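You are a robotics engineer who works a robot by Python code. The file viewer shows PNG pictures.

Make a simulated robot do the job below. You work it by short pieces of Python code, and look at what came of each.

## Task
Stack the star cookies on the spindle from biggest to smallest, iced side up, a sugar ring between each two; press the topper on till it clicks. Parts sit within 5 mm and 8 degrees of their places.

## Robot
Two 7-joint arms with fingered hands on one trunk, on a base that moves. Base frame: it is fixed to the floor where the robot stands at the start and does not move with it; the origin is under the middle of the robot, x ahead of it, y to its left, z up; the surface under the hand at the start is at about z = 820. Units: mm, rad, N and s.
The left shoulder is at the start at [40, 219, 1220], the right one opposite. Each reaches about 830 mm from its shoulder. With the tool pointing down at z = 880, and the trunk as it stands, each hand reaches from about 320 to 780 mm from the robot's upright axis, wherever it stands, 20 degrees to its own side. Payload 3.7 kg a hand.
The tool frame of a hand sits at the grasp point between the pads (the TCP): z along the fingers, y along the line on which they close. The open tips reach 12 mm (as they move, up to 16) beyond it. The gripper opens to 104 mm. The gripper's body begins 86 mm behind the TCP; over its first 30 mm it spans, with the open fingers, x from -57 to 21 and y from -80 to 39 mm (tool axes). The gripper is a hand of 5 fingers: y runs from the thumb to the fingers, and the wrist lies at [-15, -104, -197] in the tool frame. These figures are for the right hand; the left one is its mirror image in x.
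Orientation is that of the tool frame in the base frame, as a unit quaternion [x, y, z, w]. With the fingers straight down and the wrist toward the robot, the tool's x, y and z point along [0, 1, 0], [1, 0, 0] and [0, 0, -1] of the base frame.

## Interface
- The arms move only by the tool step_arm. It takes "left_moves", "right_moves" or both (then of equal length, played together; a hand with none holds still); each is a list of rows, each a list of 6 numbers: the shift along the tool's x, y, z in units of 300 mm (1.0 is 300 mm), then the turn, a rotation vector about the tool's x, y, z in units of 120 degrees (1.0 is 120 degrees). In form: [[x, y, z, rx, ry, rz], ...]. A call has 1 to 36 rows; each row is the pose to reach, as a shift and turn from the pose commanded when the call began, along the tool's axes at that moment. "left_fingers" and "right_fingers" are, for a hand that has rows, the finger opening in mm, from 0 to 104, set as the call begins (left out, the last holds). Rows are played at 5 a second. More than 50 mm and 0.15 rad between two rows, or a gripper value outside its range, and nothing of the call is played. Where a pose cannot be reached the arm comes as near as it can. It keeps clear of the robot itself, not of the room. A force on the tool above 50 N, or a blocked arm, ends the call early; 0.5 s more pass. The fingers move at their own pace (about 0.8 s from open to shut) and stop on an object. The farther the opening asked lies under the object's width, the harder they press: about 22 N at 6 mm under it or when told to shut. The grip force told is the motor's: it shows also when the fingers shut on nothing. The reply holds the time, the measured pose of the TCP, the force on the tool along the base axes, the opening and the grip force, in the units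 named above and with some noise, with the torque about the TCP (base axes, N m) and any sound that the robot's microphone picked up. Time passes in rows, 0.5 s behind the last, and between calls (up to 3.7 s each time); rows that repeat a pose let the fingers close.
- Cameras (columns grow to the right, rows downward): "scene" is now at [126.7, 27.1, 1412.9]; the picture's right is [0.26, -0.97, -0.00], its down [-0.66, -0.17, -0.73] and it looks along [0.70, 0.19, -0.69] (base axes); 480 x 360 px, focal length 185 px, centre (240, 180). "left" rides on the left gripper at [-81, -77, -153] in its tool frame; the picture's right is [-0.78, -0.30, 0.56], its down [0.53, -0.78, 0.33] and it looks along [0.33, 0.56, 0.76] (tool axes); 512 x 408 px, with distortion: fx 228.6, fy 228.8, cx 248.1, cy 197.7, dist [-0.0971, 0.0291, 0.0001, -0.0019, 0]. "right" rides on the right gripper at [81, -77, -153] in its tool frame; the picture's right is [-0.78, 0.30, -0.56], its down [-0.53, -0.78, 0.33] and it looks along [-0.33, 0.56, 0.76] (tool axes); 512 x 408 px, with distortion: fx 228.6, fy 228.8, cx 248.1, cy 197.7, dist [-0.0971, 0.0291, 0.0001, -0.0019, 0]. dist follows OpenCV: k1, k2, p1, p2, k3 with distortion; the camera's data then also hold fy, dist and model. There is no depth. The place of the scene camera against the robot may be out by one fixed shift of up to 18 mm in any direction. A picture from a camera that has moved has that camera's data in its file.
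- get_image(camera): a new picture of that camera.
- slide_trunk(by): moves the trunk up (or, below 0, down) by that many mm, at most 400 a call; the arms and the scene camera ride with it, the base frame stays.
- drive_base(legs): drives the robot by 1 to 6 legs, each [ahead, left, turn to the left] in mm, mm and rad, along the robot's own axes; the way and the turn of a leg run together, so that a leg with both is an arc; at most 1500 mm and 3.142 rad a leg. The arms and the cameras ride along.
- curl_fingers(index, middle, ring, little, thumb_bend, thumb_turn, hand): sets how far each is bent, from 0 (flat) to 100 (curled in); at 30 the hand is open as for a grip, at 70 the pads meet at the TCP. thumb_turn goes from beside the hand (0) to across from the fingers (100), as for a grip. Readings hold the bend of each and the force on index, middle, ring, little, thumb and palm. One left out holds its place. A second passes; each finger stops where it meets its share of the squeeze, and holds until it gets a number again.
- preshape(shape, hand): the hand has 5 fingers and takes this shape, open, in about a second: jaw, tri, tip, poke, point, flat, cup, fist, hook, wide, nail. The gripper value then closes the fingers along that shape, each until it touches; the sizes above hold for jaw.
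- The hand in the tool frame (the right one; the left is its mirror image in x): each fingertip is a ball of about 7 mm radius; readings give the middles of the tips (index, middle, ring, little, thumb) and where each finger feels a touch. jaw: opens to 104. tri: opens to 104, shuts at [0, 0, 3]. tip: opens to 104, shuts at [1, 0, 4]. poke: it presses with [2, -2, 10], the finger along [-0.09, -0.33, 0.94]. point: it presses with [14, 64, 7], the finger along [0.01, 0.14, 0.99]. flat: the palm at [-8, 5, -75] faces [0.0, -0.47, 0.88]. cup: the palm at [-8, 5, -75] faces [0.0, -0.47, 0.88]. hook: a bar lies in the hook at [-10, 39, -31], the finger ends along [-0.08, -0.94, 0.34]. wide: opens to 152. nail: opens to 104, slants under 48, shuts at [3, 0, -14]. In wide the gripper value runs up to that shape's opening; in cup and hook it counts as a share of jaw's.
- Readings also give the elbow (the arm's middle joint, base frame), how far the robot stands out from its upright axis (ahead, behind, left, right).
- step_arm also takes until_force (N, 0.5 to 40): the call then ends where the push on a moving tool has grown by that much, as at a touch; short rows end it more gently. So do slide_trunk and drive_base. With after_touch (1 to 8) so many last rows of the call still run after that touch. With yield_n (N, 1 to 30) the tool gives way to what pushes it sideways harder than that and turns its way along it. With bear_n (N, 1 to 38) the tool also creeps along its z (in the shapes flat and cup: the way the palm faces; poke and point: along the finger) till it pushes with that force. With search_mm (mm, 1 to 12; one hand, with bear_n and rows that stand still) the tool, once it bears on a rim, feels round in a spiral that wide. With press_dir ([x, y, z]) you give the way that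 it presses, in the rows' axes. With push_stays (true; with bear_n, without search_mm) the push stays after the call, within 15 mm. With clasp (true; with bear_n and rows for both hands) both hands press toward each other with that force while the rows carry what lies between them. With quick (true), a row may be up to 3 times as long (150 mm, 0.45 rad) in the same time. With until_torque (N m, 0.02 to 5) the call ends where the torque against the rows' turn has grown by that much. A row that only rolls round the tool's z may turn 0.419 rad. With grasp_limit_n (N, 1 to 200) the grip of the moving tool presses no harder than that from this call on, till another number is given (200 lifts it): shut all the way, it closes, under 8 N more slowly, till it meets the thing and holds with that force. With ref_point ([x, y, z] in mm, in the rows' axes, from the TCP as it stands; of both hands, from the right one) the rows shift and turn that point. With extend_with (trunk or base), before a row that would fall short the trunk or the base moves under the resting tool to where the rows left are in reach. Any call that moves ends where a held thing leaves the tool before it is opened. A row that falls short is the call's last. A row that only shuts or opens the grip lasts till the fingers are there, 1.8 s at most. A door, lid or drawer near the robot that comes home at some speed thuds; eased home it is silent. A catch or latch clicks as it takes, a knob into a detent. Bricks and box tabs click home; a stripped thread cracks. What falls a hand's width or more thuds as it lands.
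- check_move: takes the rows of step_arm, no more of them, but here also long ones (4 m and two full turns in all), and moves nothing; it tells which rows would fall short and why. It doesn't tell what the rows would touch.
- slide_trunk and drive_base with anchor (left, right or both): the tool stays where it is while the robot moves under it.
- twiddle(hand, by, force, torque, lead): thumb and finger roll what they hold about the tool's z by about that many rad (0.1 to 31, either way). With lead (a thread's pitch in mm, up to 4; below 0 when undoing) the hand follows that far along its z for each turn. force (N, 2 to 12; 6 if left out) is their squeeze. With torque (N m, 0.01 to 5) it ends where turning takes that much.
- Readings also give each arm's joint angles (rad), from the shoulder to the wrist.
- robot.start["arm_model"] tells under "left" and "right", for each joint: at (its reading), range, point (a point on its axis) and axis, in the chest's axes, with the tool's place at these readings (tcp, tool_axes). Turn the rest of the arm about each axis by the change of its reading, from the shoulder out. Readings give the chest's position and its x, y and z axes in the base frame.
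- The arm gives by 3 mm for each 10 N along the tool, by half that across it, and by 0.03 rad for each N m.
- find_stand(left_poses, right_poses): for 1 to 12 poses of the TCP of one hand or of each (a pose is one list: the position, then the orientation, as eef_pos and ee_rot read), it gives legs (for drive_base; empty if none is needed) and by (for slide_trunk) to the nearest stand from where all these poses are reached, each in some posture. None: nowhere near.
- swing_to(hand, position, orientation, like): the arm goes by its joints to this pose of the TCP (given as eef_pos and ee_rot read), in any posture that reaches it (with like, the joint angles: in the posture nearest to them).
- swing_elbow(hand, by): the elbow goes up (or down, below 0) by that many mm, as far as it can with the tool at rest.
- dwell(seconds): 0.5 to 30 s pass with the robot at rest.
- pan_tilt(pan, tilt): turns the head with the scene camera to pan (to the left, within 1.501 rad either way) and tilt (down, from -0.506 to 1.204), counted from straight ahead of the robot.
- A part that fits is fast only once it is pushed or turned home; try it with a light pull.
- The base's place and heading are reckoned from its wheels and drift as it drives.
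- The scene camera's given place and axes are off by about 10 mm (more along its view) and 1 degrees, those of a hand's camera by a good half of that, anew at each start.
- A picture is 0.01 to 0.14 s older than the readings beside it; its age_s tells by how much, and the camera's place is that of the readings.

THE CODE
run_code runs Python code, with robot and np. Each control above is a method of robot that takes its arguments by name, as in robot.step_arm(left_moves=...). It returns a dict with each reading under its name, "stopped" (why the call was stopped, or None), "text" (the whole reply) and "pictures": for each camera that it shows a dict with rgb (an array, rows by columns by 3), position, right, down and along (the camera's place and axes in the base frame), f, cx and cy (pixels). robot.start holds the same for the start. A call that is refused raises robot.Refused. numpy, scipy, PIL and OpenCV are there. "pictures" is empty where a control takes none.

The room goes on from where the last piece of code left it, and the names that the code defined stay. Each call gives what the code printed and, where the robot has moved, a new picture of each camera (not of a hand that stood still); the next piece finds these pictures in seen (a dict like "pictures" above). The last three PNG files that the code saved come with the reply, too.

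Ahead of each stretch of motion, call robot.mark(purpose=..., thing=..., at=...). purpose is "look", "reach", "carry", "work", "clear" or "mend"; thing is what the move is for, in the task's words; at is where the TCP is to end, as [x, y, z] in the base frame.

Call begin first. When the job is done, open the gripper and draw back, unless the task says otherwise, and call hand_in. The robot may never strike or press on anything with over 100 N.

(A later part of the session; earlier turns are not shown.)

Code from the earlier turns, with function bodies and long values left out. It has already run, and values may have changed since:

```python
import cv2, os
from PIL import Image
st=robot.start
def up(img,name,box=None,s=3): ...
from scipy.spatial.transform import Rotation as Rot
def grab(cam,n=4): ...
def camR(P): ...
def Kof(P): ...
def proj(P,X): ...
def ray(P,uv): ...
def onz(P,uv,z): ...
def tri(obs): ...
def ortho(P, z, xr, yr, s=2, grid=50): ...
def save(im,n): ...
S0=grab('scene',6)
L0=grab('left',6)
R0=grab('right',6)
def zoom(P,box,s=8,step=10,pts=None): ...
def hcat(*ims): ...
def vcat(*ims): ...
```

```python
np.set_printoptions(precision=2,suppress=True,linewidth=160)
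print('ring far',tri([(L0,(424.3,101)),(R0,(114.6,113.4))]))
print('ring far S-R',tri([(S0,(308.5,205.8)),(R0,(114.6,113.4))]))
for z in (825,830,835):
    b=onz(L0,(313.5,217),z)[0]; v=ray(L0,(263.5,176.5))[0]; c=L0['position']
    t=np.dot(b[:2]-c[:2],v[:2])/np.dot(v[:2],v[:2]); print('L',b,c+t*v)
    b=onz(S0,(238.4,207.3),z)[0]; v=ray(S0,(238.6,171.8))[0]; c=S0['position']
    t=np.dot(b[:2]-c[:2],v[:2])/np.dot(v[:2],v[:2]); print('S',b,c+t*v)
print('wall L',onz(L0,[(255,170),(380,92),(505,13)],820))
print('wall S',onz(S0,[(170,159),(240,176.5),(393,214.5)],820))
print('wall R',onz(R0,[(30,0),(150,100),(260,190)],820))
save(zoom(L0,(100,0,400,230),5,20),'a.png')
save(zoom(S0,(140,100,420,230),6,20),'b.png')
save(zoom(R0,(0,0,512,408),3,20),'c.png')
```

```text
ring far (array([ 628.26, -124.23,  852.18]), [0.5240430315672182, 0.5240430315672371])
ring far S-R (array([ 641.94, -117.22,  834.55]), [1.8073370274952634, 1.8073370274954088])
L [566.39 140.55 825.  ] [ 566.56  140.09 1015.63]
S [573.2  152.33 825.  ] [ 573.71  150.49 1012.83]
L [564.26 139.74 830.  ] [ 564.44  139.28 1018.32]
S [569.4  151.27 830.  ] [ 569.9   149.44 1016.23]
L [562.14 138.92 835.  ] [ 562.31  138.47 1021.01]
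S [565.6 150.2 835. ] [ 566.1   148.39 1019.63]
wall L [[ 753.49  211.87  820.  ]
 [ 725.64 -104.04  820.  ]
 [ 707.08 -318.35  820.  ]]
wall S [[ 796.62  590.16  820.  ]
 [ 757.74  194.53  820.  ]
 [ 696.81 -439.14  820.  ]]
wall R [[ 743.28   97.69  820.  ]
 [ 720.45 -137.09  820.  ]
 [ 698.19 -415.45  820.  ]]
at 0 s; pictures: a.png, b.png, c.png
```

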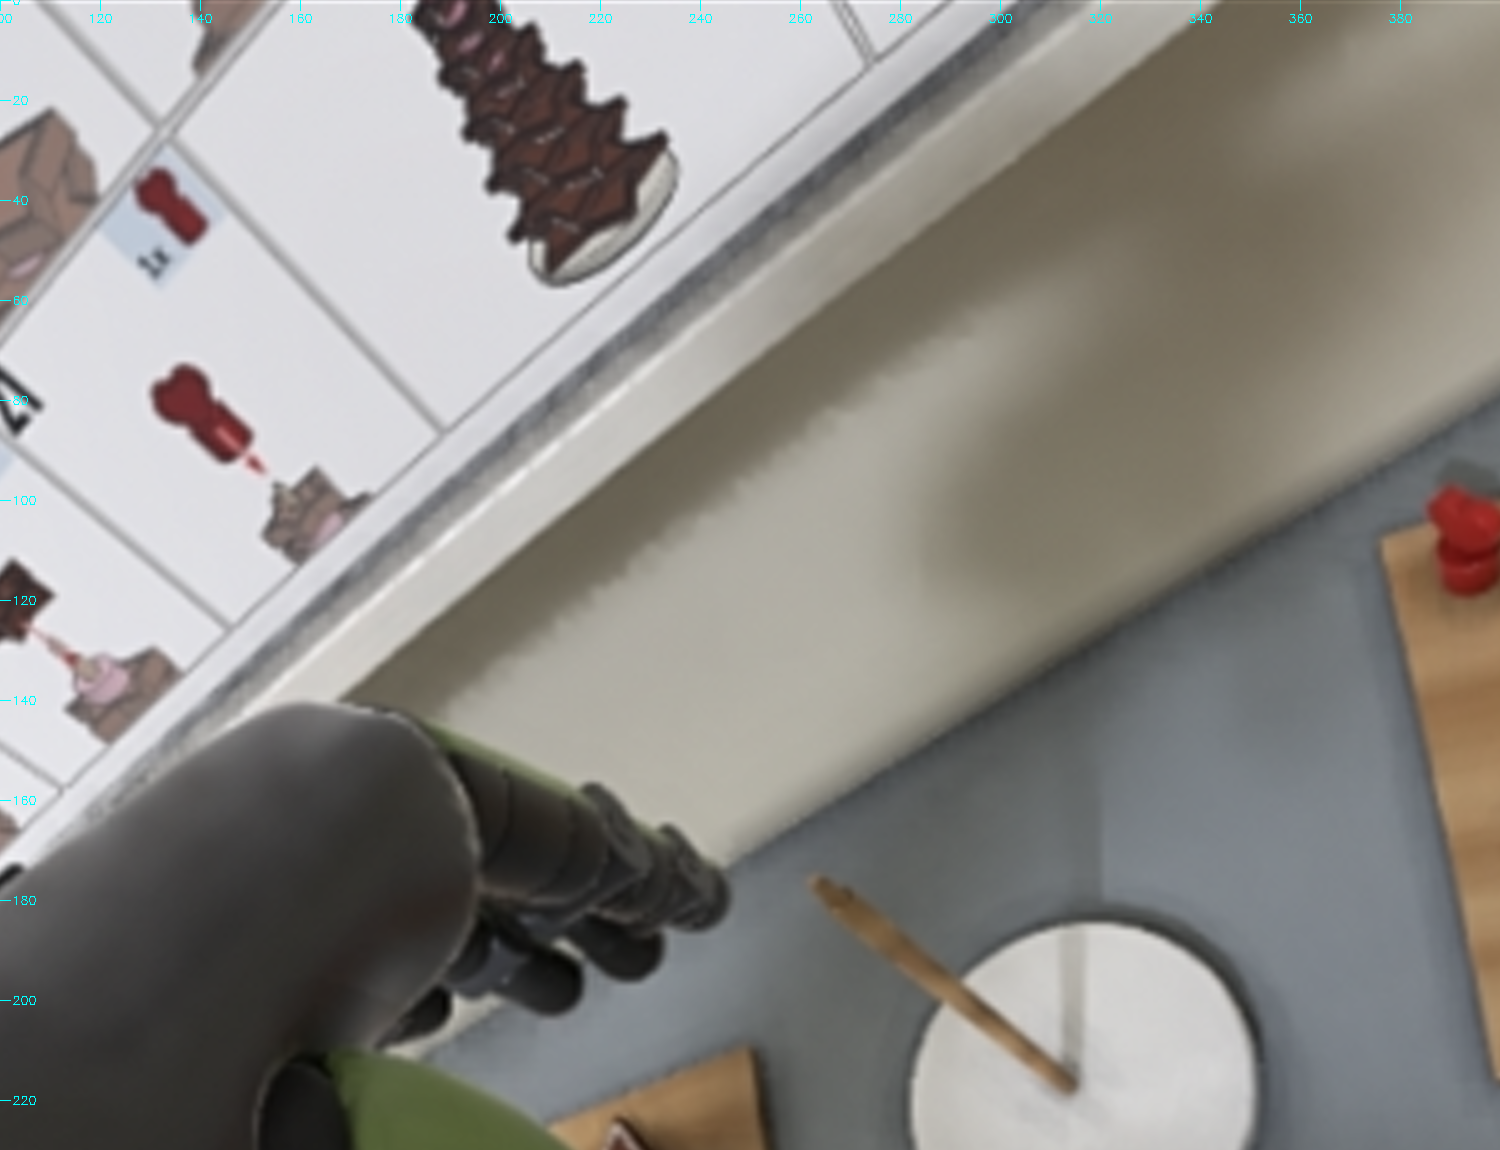

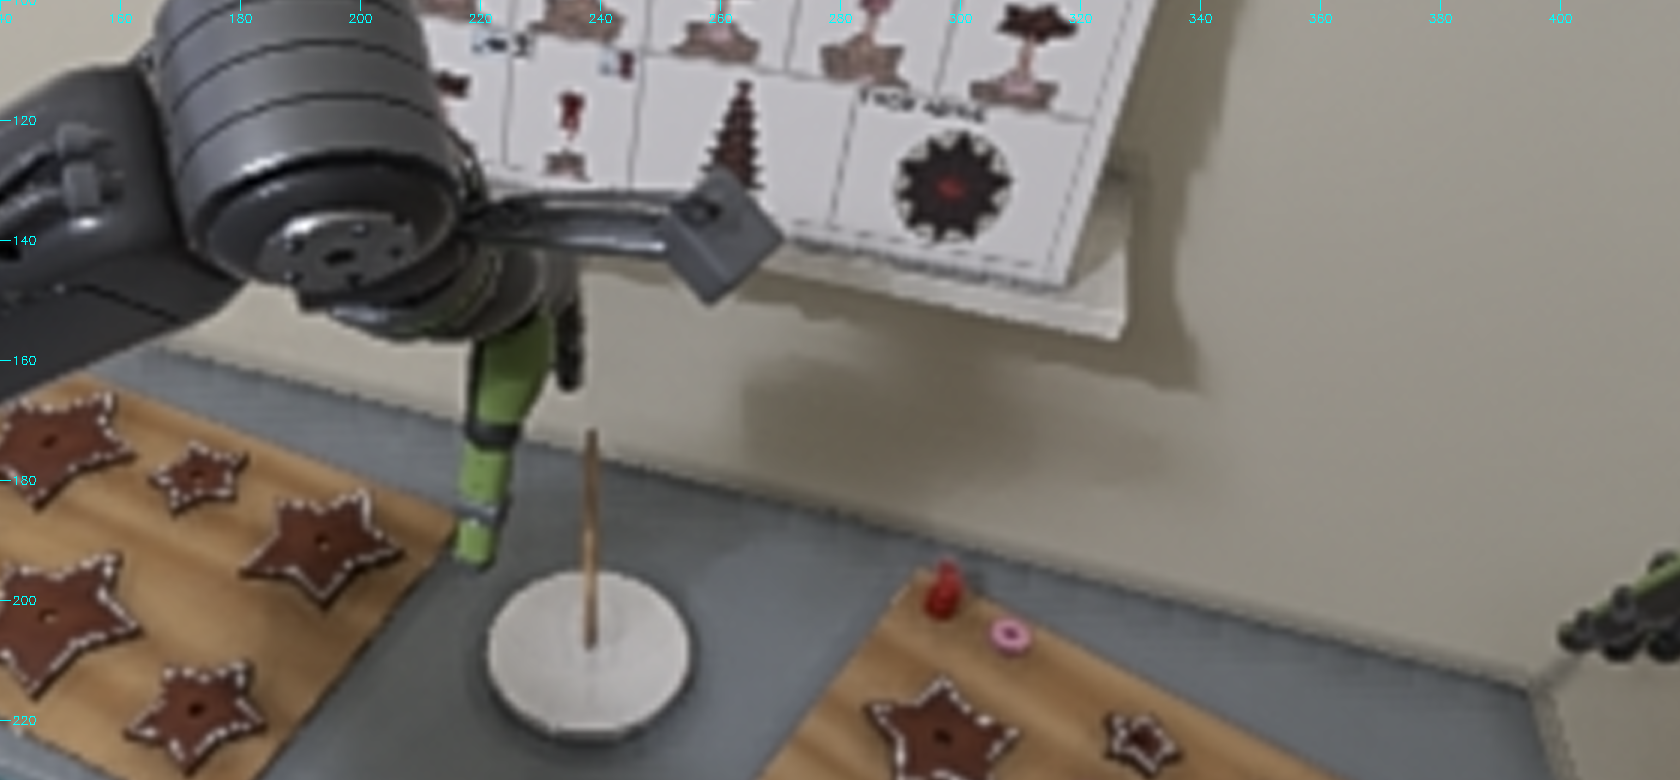

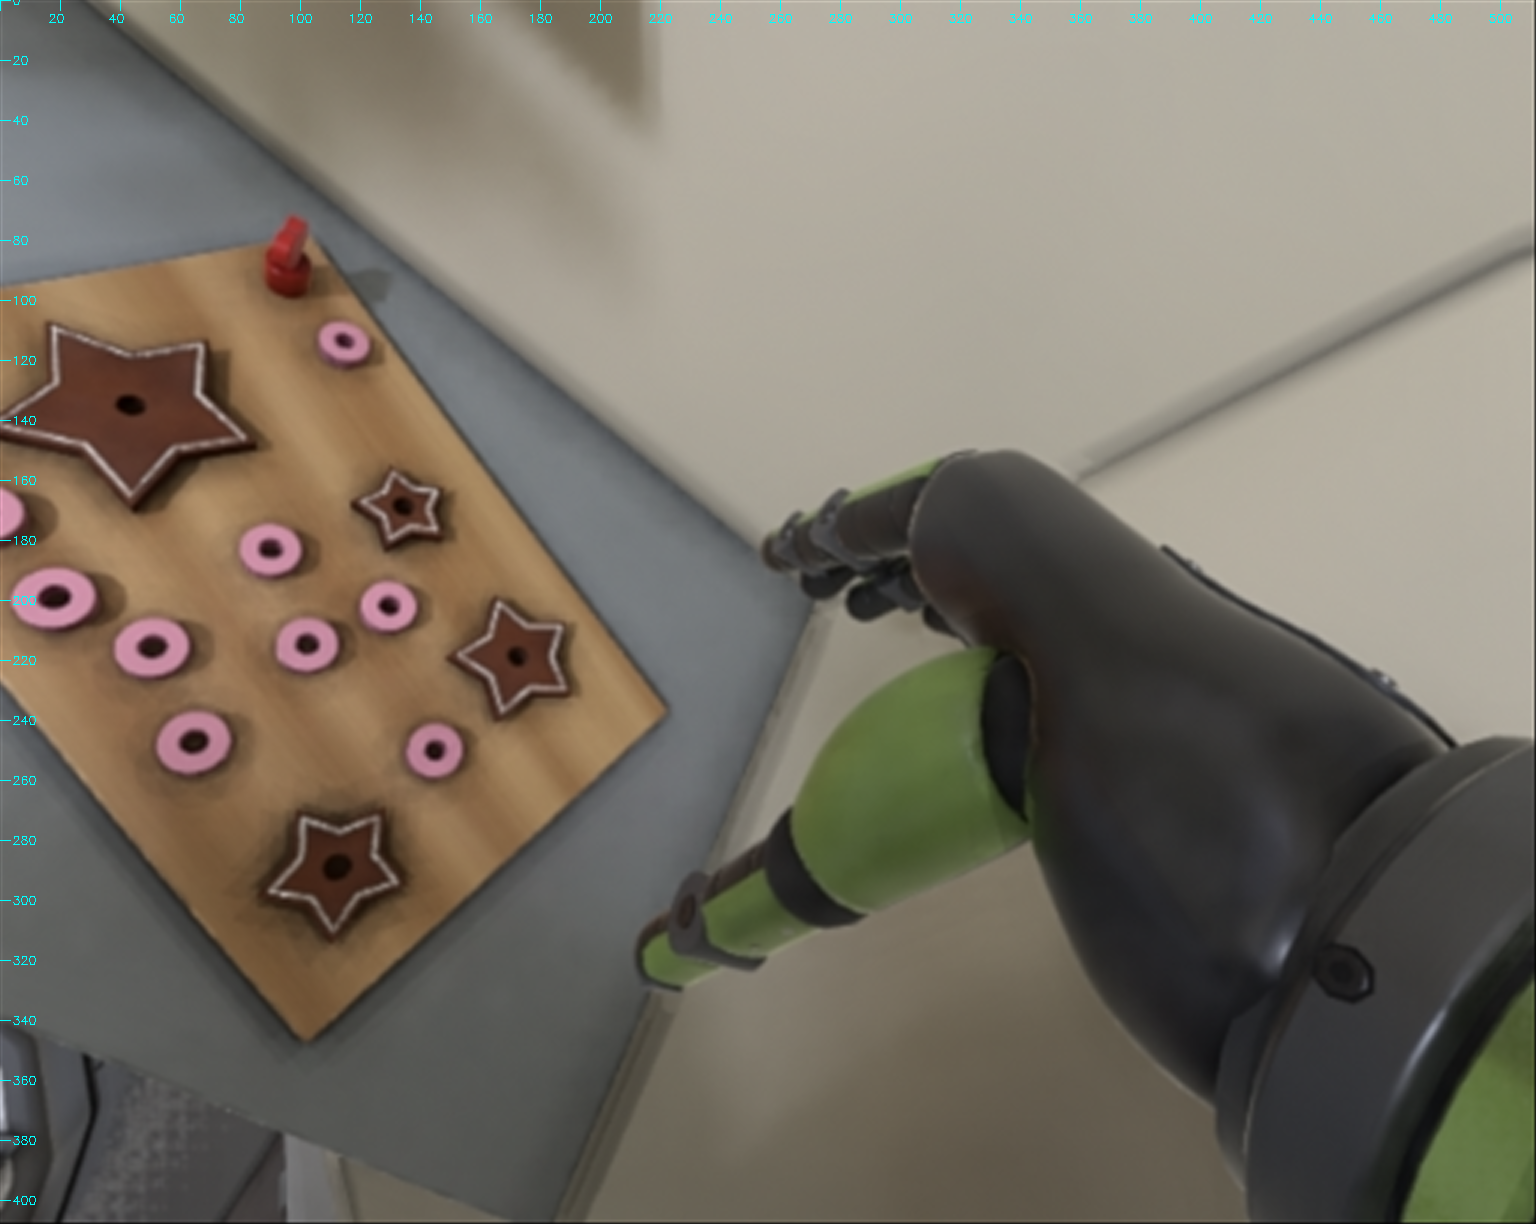

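```python
print('poster topper',tri([(L0,(137,79)),(S0,(235.2,117))]))
print('poster icon',tri([(L0,(133,41)),(S0,(244.3,110.7))]))
# ledge lower front edge: plane from scene, rays from left cam
def plane_of(P,a,b):
    n=np.cross(ray(P,a)[0],ray(P,b)[0]); n/=np.linalg.norm(n); return n,n@P['position']
n,d=plane_of(S0,(326.5,156.5),(240,142.3))
for uv in [(170,139),(260,62),(344,0)]:
    v=ray(L0,uv)[0]; t=(d-n@L0['position'])/(n@v); X=L0['position']+t*v; print('ledge',X)
print('ledge end',onz(S0,(326.5,156.5),X[2]))
print('side wall',onz(R0,[(268,205),(225,305),(184,405)],820), onz(S0,[(393,214.5),(430,333)],820))
print('front edge',onz(S0,[(84,207),(230,262),(428,333)],820))
# star fit
def star_pts(c,R,ph,k=0.55):
    a=np.radians(ph+36*np.arange(10)); r=np.where(np.arange(10)%2==0,R,k*R)
    return np.c_[c[0]+r*np.cos(a),c[1]+r*np.sin(a)]
def outline(c,R,ph,k=0.55,n=8):
    V=star_pts(c,R,ph,k); W=np.roll(V,-1,0); t=(np.arange(n)+.5)/n
    return (V[:,None]*(1-t)[None,:,None]+W[:,None]*t[None,:,None]).reshape(-1,2)
from scipy.optimize import minimize, least_squares
from scipy.ndimage import map_coordinates, gaussian_filter
def icing(P,sig=0.7):
    im=P['rgb'].astype(float); w=im[...,2]*1.0
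    return gaussian_filter(w,sig)-gaussian_filter(w,3)
def fit_star(P,z,c,R,ph=None,k=0.55,fitk=False):
    W=icing(P)
    def sc(p):
        o=outline(p[:2],p[2],p[3],p[4] if fitk else k); uv=proj(P,np.c_[o,np.full(len(o),z)])
        return -np.mean(map_coordinates(W,[uv[:,1],uv[:,0]],order=3,mode='nearest',prefilter=False))
    best=None
    phs=np.arange(0,72,4) if ph is None else [ph-4,ph,ph+4]
    cand=[]
    for p_ in phs:
        for dx in (-3,0,3):
            for dy in (-3,0,3):
                for dr in (-3,0,3):
                    p=np.array([c[0]+dx,c[1]+dy,R+dr,p_,k]); cand.append((sc(p),p))
    cand.sort(key=lambda a:a[0])
    for s,p in cand[:3]:
        r=minimize(sc,p,method='Nelder-Mead',options=dict(xatol=.01,fatol=1e-3,initial_simplex=np.vstack([p,p+np.diag([1,1,1,2,.02])])))
        if best is None or r.fun<best.fun: best=r
    return best.x,best.fun
guess=[(650,617,72),(495,508,66),(605,360,60),(523,650,54),(551,-76,47),(453,375,43),(647,485,37),(541,-279,31),(420,-258,26),(579,-193,20)]
for i,g in enumerate(guess): print(i+1,'S',fit_star(S0,835,g[:2],g[2]))
for i,g in [(5,(545,-77,46)),(8,(537,-282,30)),(9,(416,-260,25)),(10,(575,-194,20))]: print(i,'R',fit_star(R0,835,g[:2],g[2],fitk=True))
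for i,g in [(5,(545,-90,46)),(4,(526,635,52)),(2,(497,497,63))]: print(i,'L',fit_star(L0,835,g[:2],g[2],fitk=True))
```

```text
poster topper (array([ 651.09,  177.67, 1166.14]), [3.8430558023853187, 3.8430558023855848])
poster icon (array([ 638.64,  146.19, 1193.03]), [3.6171337698446533, 3.6171337698445742])
ledge [ 464.94  112.88 1195.9 ]
ledge [ 470.53   70.49 1191.22]
ledge [ 520.02   15.17 1157.76]
ledge end [[ 516.43  -77.67 1157.76]]
side wall [[ 677.26 -445.69  820.  ]
 [ 458.31 -425.7   820.  ]
 [ 320.04 -417.02  820.  ]] [[ 696.81 -439.14  820.  ]
 [ 318.25 -411.02  820.  ]]
front edge [[ 418.72  758.95  820.  ]
 [ 358.59  121.82  820.  ]
 [ 316.98 -406.21  820.  ]]
1 S (array([655.57, 620.62,  69.85,  59.88,   0.53]), np.float64(-8.207441774215479))
2 S (array([497.66, 513.05,  63.57,  60.46,   0.57]), np.float64(-10.222730572178332))
3 S (array([609.5 , 364.18,  58.76,  60.44,   0.55]), np.float64(-9.278130765851444))
4 S (array([526.92, 654.14,  53.9 ,  22.08,   0.54]), np.float64(-9.340730928938605))
5 S (array([552.63, -77.06,  46.77,   2.33,   0.57]), np.float64(-12.224956492788797))
6 S (array([455.4 , 376.06,  41.29,  55.16,   0.61]), np.float64(-8.378011502124746))
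7 S (array([651.18, 487.16,  36.22,  34.94,   0.56]), np.float64(-5.737078727753933))
8 S (array([ 542.79, -281.56,   29.94,   48.66,    0.58]), np.float64(-11.052599854214273))
9 S (array([ 421.16, -259.68,   24.8 ,   62.04,    0.6 ]), np.float64(-10.224819810210905))
10 S (array([ 581.48, -193.4 ,   18.86,   49.75,    0.61]), np.float64(-8.034545807552185))
5 R (array([545.7 , -77.41,  44.5 ,   1.83,   0.58]), np.float64(-34.99721915474578))
8 R (array([ 537.08, -282.58,   28.84,   48.55,    0.61]), np.float64(-30.202393752422914))
9 R (array([ 415.65, -260.07,   24.34,   63.27,    0.6 ]), np.float64(-32.176324926081364))
10 R (array([ 575.42, -194.69,   18.61,   48.51,    0.62]), np.float64(-32.99116930489614))
5 L (array([544.81, -90.43,  45.15,   1.26,   0.59]), np.float64(-37.180287457864694))
4 L (array([527.14, 637.43,  50.62,  19.82,   0.6 ]), np.float64(-18.022714030356504))
2 L (array([497.46, 498.53,  60.19,  59.8 ,   0.6 ]), np.float64(-18.27293023552584))
at 0 s; pictures: none, as the robot has not moved
```

```python
def onplane(P,uv,p0,n):
    v=ray(P,uv); t=((np.array(p0)-P['position'])@n)/(v@n); return P['position']+v*t[:,None]
nw=np.array([1,-0.096,0]); nw/=np.linalg.norm(nw)
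B=onplane(S0,(327.5,129.5),(757.7,194.5,820),nw); print(B)
print(onz(S0,[(326.8,154),(317,147.5),(270,140)],B[0,2]))
print(onz(L0,[(160,135),(260,52),(330,0)],B[0,2]))
save(zoom(S0,(290,90,360,180),12,10),'a.png')
```

```text
[[ 728.78 -106.74 1120.95]]
[[ 584.86  -94.4  1120.95]
 [ 611.    -69.95 1120.95]
 [ 617.16   64.34 1120.95]]
[[ 620.73  199.27 1120.95]
 [ 604.91   60.52 1120.95]
 [ 593.14   -7.26 1120.95]]
at 0 s; pictures: a.png
```

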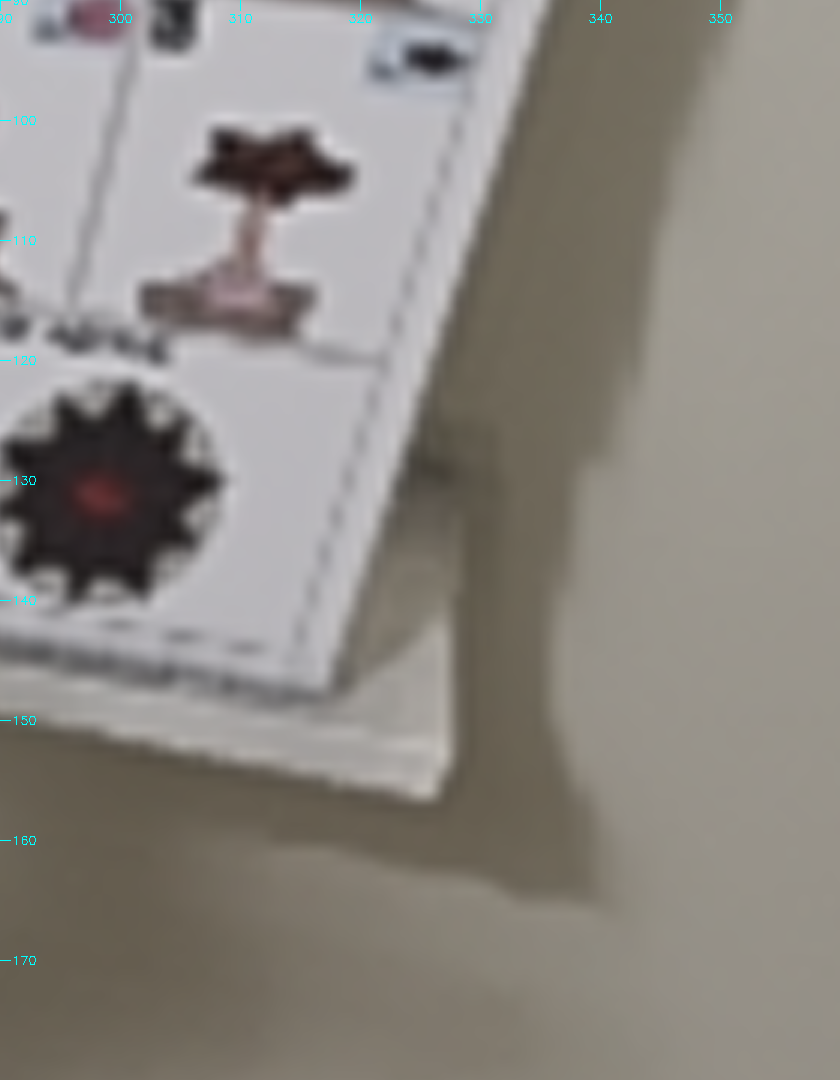

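```python
AM=st['arm_model']
def fk(side,q):
    m=AM[side]; R=np.eye(3); t=np.zeros(3); pts=[]
    for i in range(7):
        p=np.array(m['point'][i]); a=np.array(m['axis'][i]); a=a/np.linalg.norm(a)
        pts.append(R@p+t)
        Ri=Rot.from_rotvec(a*(q[i]-m['at'][i])).as_matrix()
        t=R@(p-Ri@p)+t; R=R@Ri
    return R@np.array(m['tcp'])+t, R@np.array(m['tool_axes']).T, np.array(pts)
RD=np.array([[0,1,0],[1,0,0],[0,0,-1.]])
def orient(side,yaw,tilt=20,pitch=0):
    # yaw: CCW from above (deg); tilt: hand leans to its little-finger side; pitch>0: wrist lower/back
    s=1 if side=='right' else -1
    return Rot.from_euler('z',yaw,degrees=True).as_matrix()@Rot.from_euler('y',-pitch,degrees=True).as_matrix()@Rot.from_euler('x',s*tilt,degrees=True).as_matrix()@RD
print(orient('right',0)@[-15,-104,-197],orient('left',0)@[15,-104,-197],orient('right',0)@[81,-77,-153],orient('right',0,0,10)@[-15,-104,-197])
def ik(side,p,R,q0,chest,w=3.):
    rg=np.array(AM[side]['range'])
    def f(q):
        pp,RR,_=fk(side,q)
        return np.r_[pp+chest-p,200*Rot.from_matrix(RR@R.T).as_rotvec(),w*0.1*(q-q0)]
    r=least_squares(f,np.clip(q0,rg[:,0]+.06,rg[:,1]-.06),bounds=(rg[:,0]+.05,rg[:,1]-.05))
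    return r.x,np.linalg.norm(r.fun[:6]),fk(side,r.x)[2][3]+chest
for by in (150,200):
  chest=np.array([3,by,1220.])
  print('base y',by)
  for side,s in(('left',1),('right',-1)):
    q0=np.array(AM[side]['at'])
    for z in (1040,840):
        for yaw in (0,20,40,56):
            q,e,el=ik(side,np.array([563,139,z]),orient(side,s*yaw),q0,chest); print(side,z,s*yaw,q,round(e,1),el.round())
  for yaw in (-20,10,40):
    q,e,el=ik('left',np.array([650,625,835]),orient('left',yaw),np.array(AM['left']['at']),chest); print('C1',yaw,q,round(e,1),el.round())
```

```text
[-104.    -81.47  179.99] [-104.     81.47  179.99] [-77.    23.79 171.48] [-136.63  -15.    175.95]
base y 150
left 1040 0 [ 1.17  0.34 -1.03  1.65  0.75 -1.4   1.19] 0.0 [ 325.  459. 1113.]
left 1040 20 [ 1.19  0.26 -1.09  1.67  0.56 -1.62  1.57] 0.0 [ 333.  433. 1115.]
left 1040 40 [ 1.22  0.14 -1.13  1.59  0.45 -1.85  1.87] 0.0 [ 340.  395. 1120.]
left 1040 56 [ 1.34  0.07 -1.28  1.46  0.57 -1.96  2.19] 0.0 [ 351.  371. 1156.]
left 840 0 [ 0.86  0.32 -1.17  1.43  0.48 -0.98  1.2 ] 0.0 [ 278.  452. 1027.]
left 840 20 [ 0.86  0.25 -1.22  1.45  0.25 -1.23  1.63] 0.0 [ 282.  429. 1023.]
left 840 40 [ 0.89  0.13 -1.28  1.37  0.17 -1.47  1.97] 0.0 [ 291.  393. 1027.]
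left 840 56 [ 0.93  0.02 -1.3   1.23  0.17 -1.64  2.2 ] 0.0 [ 298.  356. 1035.]
right 1040 0 [ 0.75 -0.2  -0.22  1.68  0.1  -1.73  0.47] 0.0 [ 266.   -3. 1007.]
right 1040 -20 [ 0.72 -0.25 -0.32  1.71 -0.19 -1.77  0.77] 0.0 [ 257.   14. 1004.]
right 1040 -40 [ 0.74 -0.29 -0.42  1.65 -0.43 -1.86  1.09] 0.0 [ 258.   30. 1012.]
right 1040 -56 [ 0.79 -0.34 -0.47  1.53 -0.58 -1.96  1.34] 0.0 [ 263.   46. 1026.]
right 840 0 [ 0.41 -0.18 -0.2   1.46  0.05 -1.19  0.34] 0.0 [183.  -8. 943.]
right 840 -20 [ 0.37 -0.23 -0.29  1.49 -0.27 -1.21  0.79] 0.0 [169.   8. 941.]
right 840 -40 [ 0.4  -0.24 -0.42  1.43 -0.52 -1.34  1.26] 0.0 [177.  15. 947.]
right 840 -56 [ 0.48 -0.27 -0.51  1.3  -0.62 -1.5   1.6 ] 0.0 [195.  25. 960.]
C1 -20 [ 1.14  0.6  -0.8   0.13  1.78 -1.   -1.04] 50.4 [ 291.  536. 1121.]
C1 10 [ 1.12  0.58 -0.75  0.13  1.64 -0.8  -0.57] 7.4 [ 292.  531. 1114.]
C1 40 [ 0.9   0.77 -0.89  0.8   0.92 -0.67  0.85] 0.0 [ 235.  579. 1082.]
base y 200
left 1040 0 [ 1.21  0.21 -1.08  1.55  0.7  -1.4   1.24] 0.0 [ 337.  467. 1118.]
left 1040 20 [ 1.22  0.12 -1.13  1.55  0.53 -1.62  1.61] 0.0 [ 341.  439. 1122.]
left 1040 40 [ 1.25 -0.   -1.17  1.45  0.43 -1.84  1.9 ] 0.0 [ 344.  400. 1130.]
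left 1040 56 [ 1.33 -0.1  -1.25  1.3   0.48 -1.96  2.16] 0.0 [ 346.  369. 1152.]
left 840 0 [ 0.89  0.19 -1.21  1.33  0.43 -1.    1.26] 0.0 [ 290.  461. 1029.]
left 840 20 [ 0.9   0.11 -1.27  1.33  0.23 -1.24  1.68] 0.0 [ 292.  435. 1028.]
left 840 40 [ 0.93 -0.01 -1.32  1.22  0.17 -1.47  2.01] 0.0 [ 298.  396. 1036.]
left 840 56 [ 0.97 -0.14 -1.34  1.05  0.19 -1.61  2.24] 0.0 [ 299.  356. 1048.]
right 1040 0 [ 0.74 -0.11 -0.14  1.74  0.17 -1.77  0.4 ] 0.0 [ 267.   20. 1001.]
right 1040 -20 [ 0.7  -0.17 -0.24  1.79 -0.12 -1.8   0.7 ] 0.0 [257.  38. 996.]
right 1040 -40 [ 0.72 -0.21 -0.34  1.75 -0.38 -1.88  1.  ] 0.0 [ 257.   55. 1001.]
right 1040 -56 [ 0.75 -0.27 -0.39  1.65 -0.57 -1.96  1.23] 0.0 [ 261.   73. 1011.]
right 840 0 [ 0.39 -0.11 -0.12  1.52  0.14 -1.23  0.25] 0.0 [180.  18. 938.]
right 840 -20 [ 0.34 -0.17 -0.2   1.57 -0.19 -1.22  0.67] 0.0 [163.  38. 933.]
right 840 -40 [ 0.36 -0.19 -0.32  1.53 -0.47 -1.33  1.14] 0.0 [167.  46. 937.]
right 840 -56 [ 0.42 -0.2  -0.42  1.43 -0.6  -1.48  1.49] 0.0 [183.  52. 946.]
C1 -20 [ 1.15  0.54 -0.84  0.13  1.79 -1.02 -0.99] 32.9 [ 301.  570. 1118.]
C1 10 [ 0.93  0.63 -0.6   0.56  1.32 -0.81 -0.2 ] 0.0 [ 260.  597. 1077.]
C1 40 [ 0.87  0.77 -0.93  0.98  0.75 -0.74  1.09] 0.0 [ 230.  628. 1076.]
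at 0 s; pictures: none, as the robot has not moved
```

```python
def grab(cam,n=4):
    Ps=[robot.get_image(camera=cam)['pictures'][cam] for i in range(n)]
    P=dict(Ps[-1]); P['rgb']=np.clip(np.mean([p['rgb'].astype(np.float32) for p in Ps],0)+.5,0,255).astype(np.uint8)
    for k in ('position','right','down','along'): P[k]=np.mean([p[k] for p in Ps],0)
    P['sd']=np.std([p['position'] for p in Ps],0); P['cam']=cam
    return P
L0=grab('left',6);R0=grab('right',6);S0=grab('scene',6)
print(L0['sd'],R0['sd'],S0['sd'])
robot.mark(purpose='reach',thing='biggest star cookie',at=[650,620,835])
r=robot.drive_base(legs=[[0,190,0]])
print(r['text'])
L1=grab('left',6);R1=grab('right',6);S1=grab('scene',6)
save(zoom(L1,(0,0,512,408),3,20),'a.png');save(zoom(R1,(0,0,512,408),3,20),'b.png');save(zoom(S1,(0,0,480,360),3,20),'c.png')
```

```text
[0. 0. 0.] [0. 0. 0.] [0. 0. 0.]
time: 2.1
left_eef_pos: [467.8, 340.1, 1084.5]
left_ee_rot: [0.708, 0.706, -0.001, 0.0]
left_contact_force: [1.2, 0.5, 0.4]
left_ft_torque: [0.0, -0.02, -0.01]
left_finger_gap: 103.6
left_grip_force: 0.0
left_shape: jaw
left_bend: [30.0, 30.0, 30.0, 30.0, 30.0, 97.0]
left_finger forces: [0.0, 0.1, 0.1, 0.1, 0.0, 0.0]
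left_fingertips: [[-6.1, 58.6, 2.9], [11.2, 59.5, 4.3], [27.8, 60.1, -0.2], [43.6, 56.5, -19.4], [-0.8, -59.2, 2.4]]
left_joint angles: [1.265, 0.74, -0.972, 2.135, 0.941, -1.787, 1.112]
left_elbow: [280.1, 607.7, 1154.8]
right_eef_pos: [476.7, -134.2, 1024.4]
right_ee_rot: [0.708, 0.706, -0.001, 0.0]
right_contact_force: [-0.5, -0.1, 0.0]
right_ft_torque: [-0.01, 0.04, 0.0]
right_finger_gap: 103.3
right_grip_force: 0.1
right_shape: jaw
right_bend: [30.0, 30.0, 30.0, 30.0, 30.0, 97.0]
right_finger forces: [0.1, 0.0, 0.1, 0.0, 0.0, 0.0]
right_fingertips: [[6.3, 57.9, 2.9], [-11.1, 58.7, 4.8], [-27.8, 59.3, 0.6], [-43.5, 57.1, -18.8], [0.2, -58.7, 2.0]]
right_joint angles: [0.543, 0.372, 0.164, 2.054, 0.417, -1.974, 0.037]
right_elbow: [210.1, -152.0, 976.2]
trunk travel left (down, up): [-457.0, 15.0]
robot x, y, heading: [-0.6, 189.1, -0.003]
stands out: [554.0, 300.0, 497.0, 398.0]
chest position: [2.4, 188.8, 1218.9]
chest axes: [[1.0, -0.0028, -0.0024], [0.0027, 1.0, -0.001], [0.0024, 0.001, 1.0]]
head pan, tilt: [0.258, 0.754]
at 2 s; pictures: scene, right, left, a.png, b.png, c.png
```

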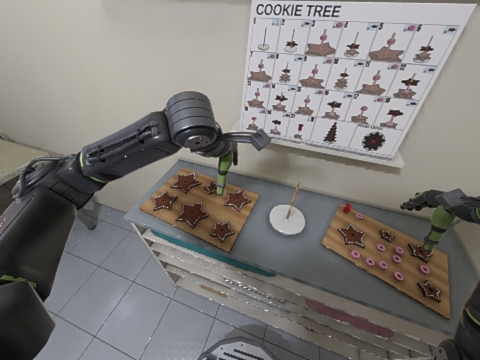

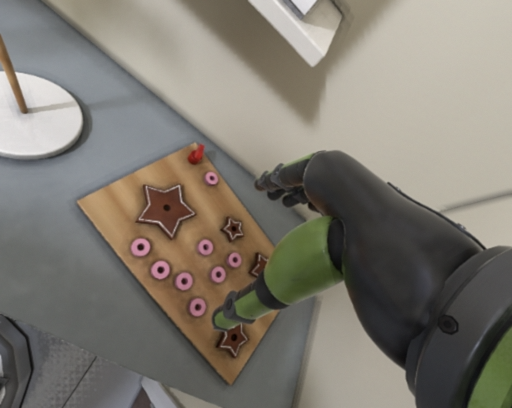

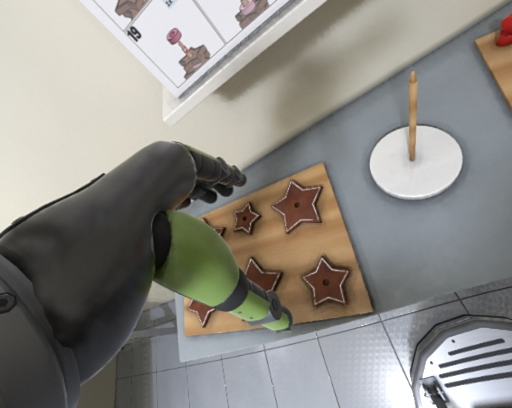

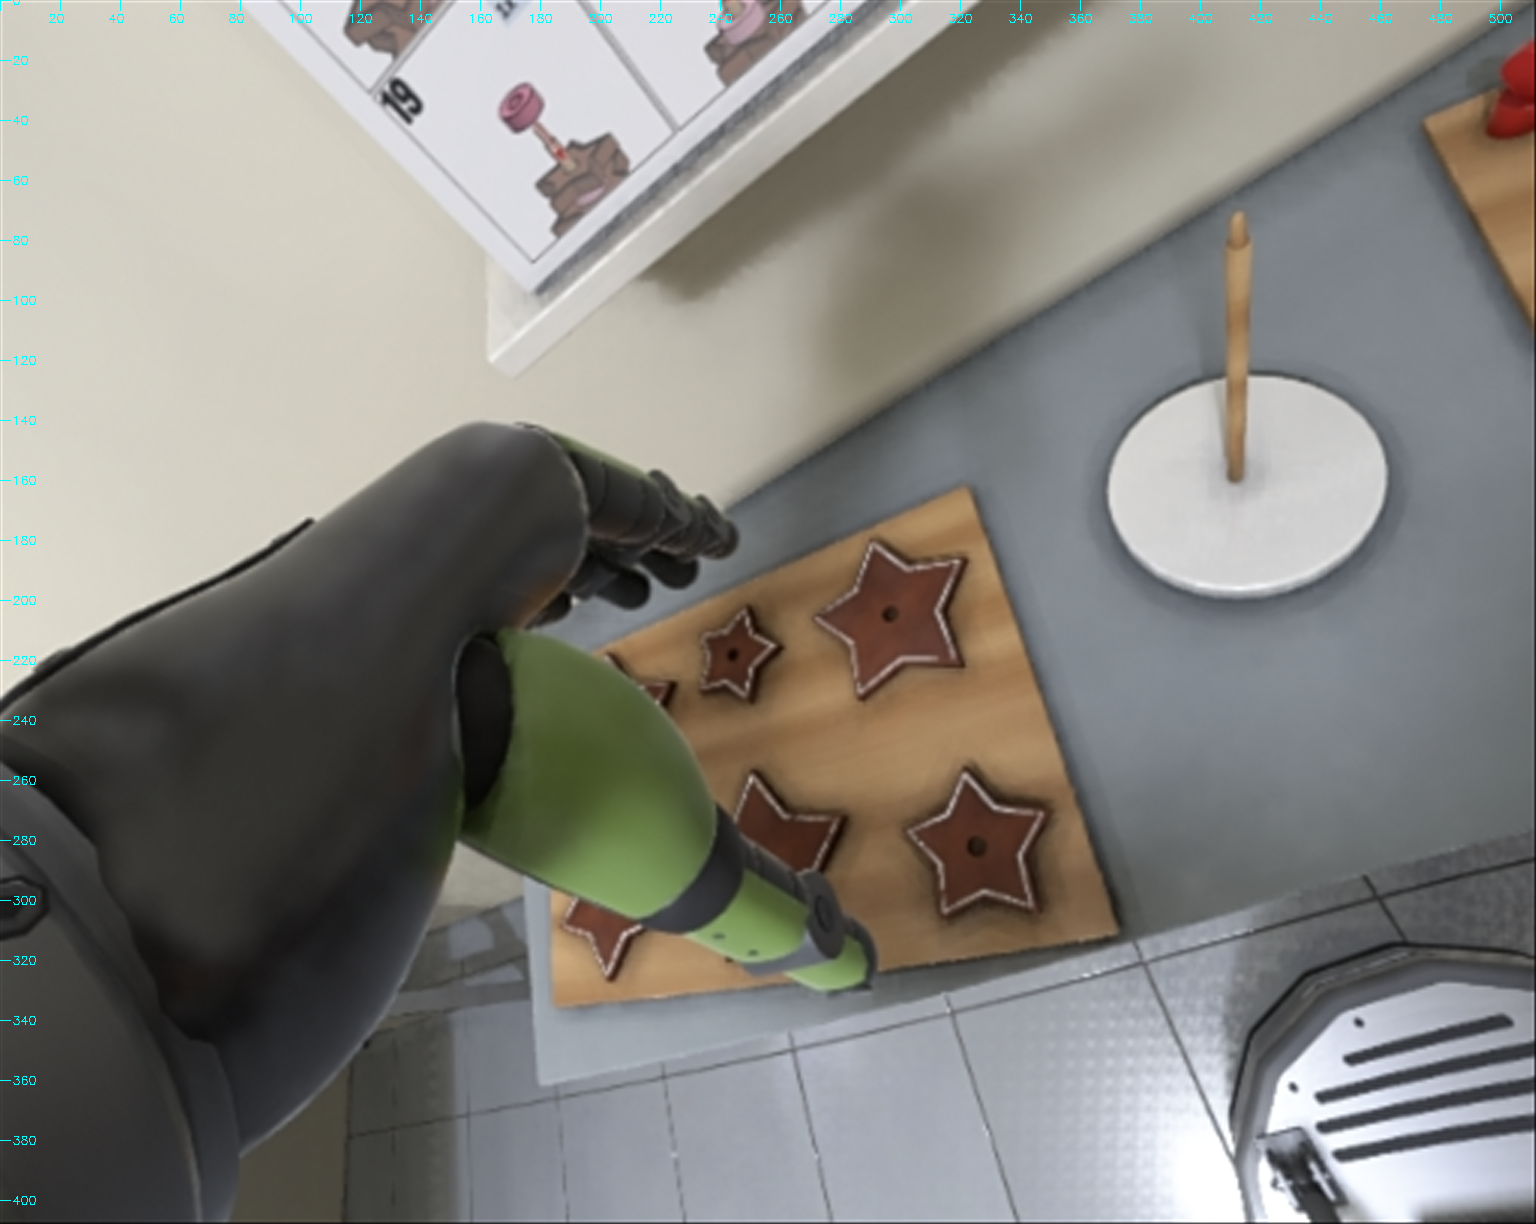

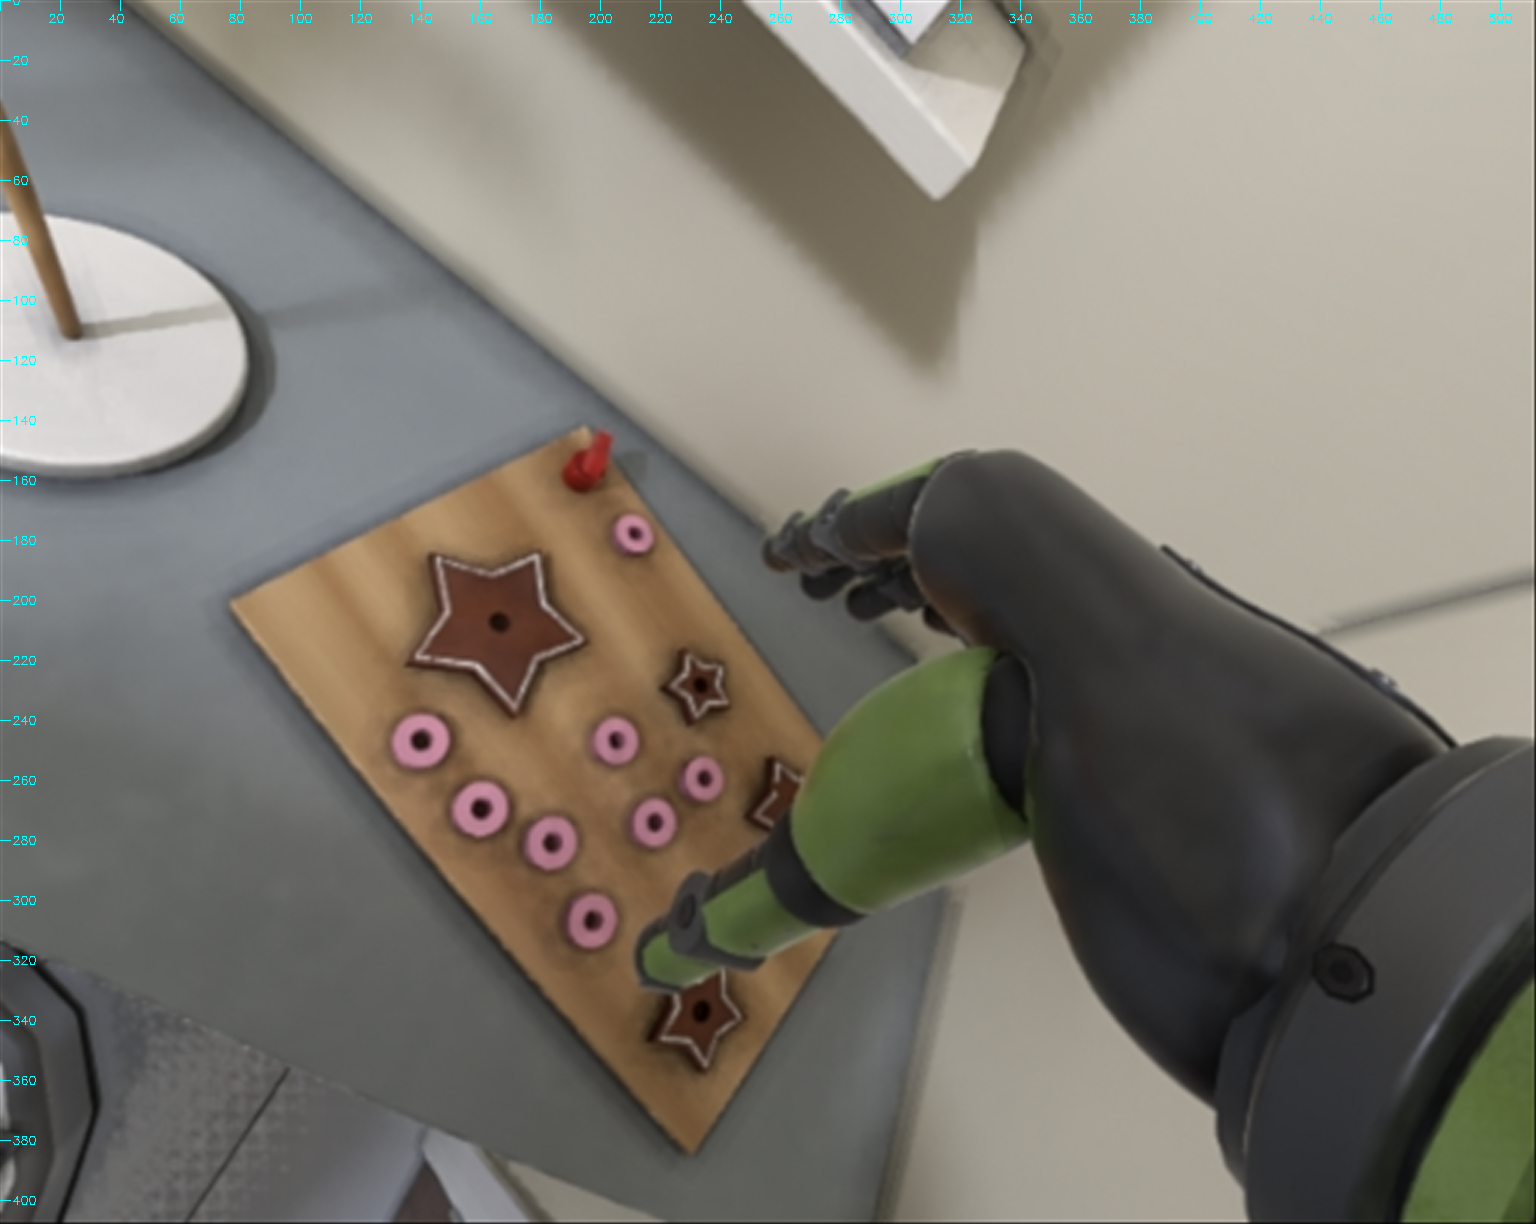

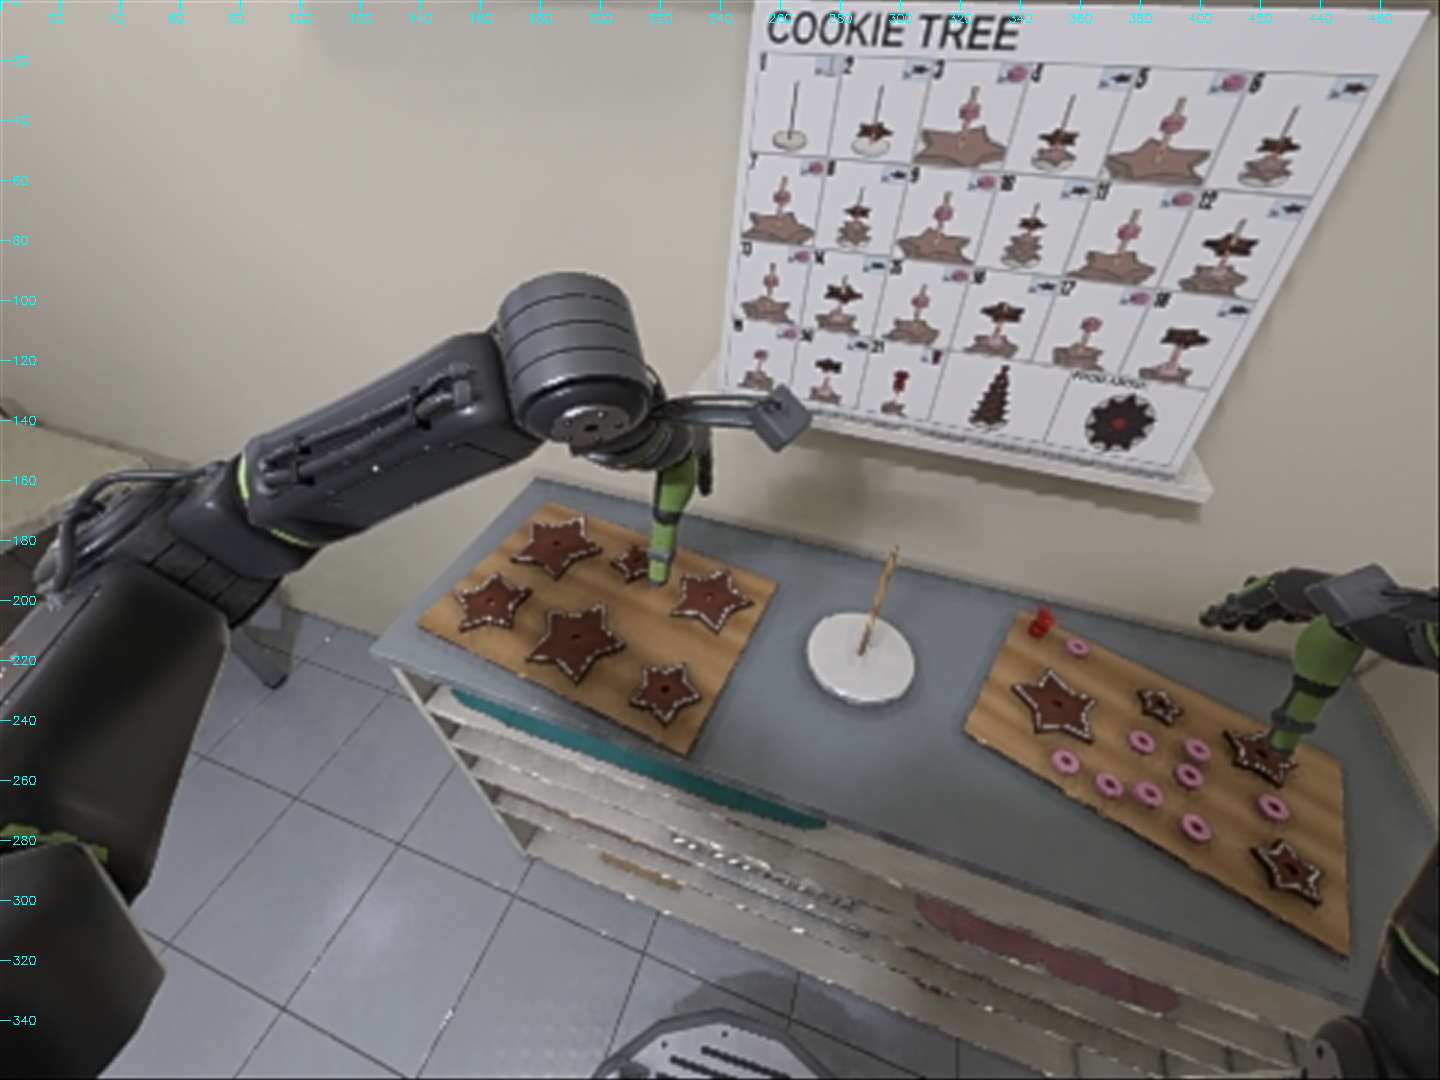

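```python
print(L1['position']-L0['position'],R1['position']-R0['position'],S1['position']-S0['position'])
print(L1['right'],L0['right'],Rot.from_matrix(camR(L1)@camR(L0).T).as_rotvec()*1000,Rot.from_matrix(camR(R1)@camR(R0).T).as_rotvec()*1000,Rot.from_matrix(camR(S1)@camR(S0).T).as_rotvec()*1000)
save(hcat(zoom(L1,(395,62,430,170),9,5),zoom(L1,(150,70,200,135),9,5),zoom(R1,(290,0,350,75),9,5)),'a.png')
save(hcat(zoom(S1,(220,110,250,145),14,5),zoom(S1,(380,140,415,175),14,5),zoom(S1,(275,175,310,225),14,5)),'b.png')
save(hcat(zoom(L1,(215,155,260,205),12,5),zoom(L1,(255,295,300,340),12,5),zoom(R1,(245,160,290,210),12,5)),'c.png')
```

```text
[  0.7 186.4  -0.1] [  0.  186.9  -0.2] [  0.2 188.1   0. ]
[-0.3  -0.78 -0.56] [-0.3  -0.78 -0.56] [-0.1   1.42 -1.02] [ 0.94  1.7  -4.28] [-1.17  0.01 -2.68]
at 2 s; pictures: a.png, b.png, c.png
```

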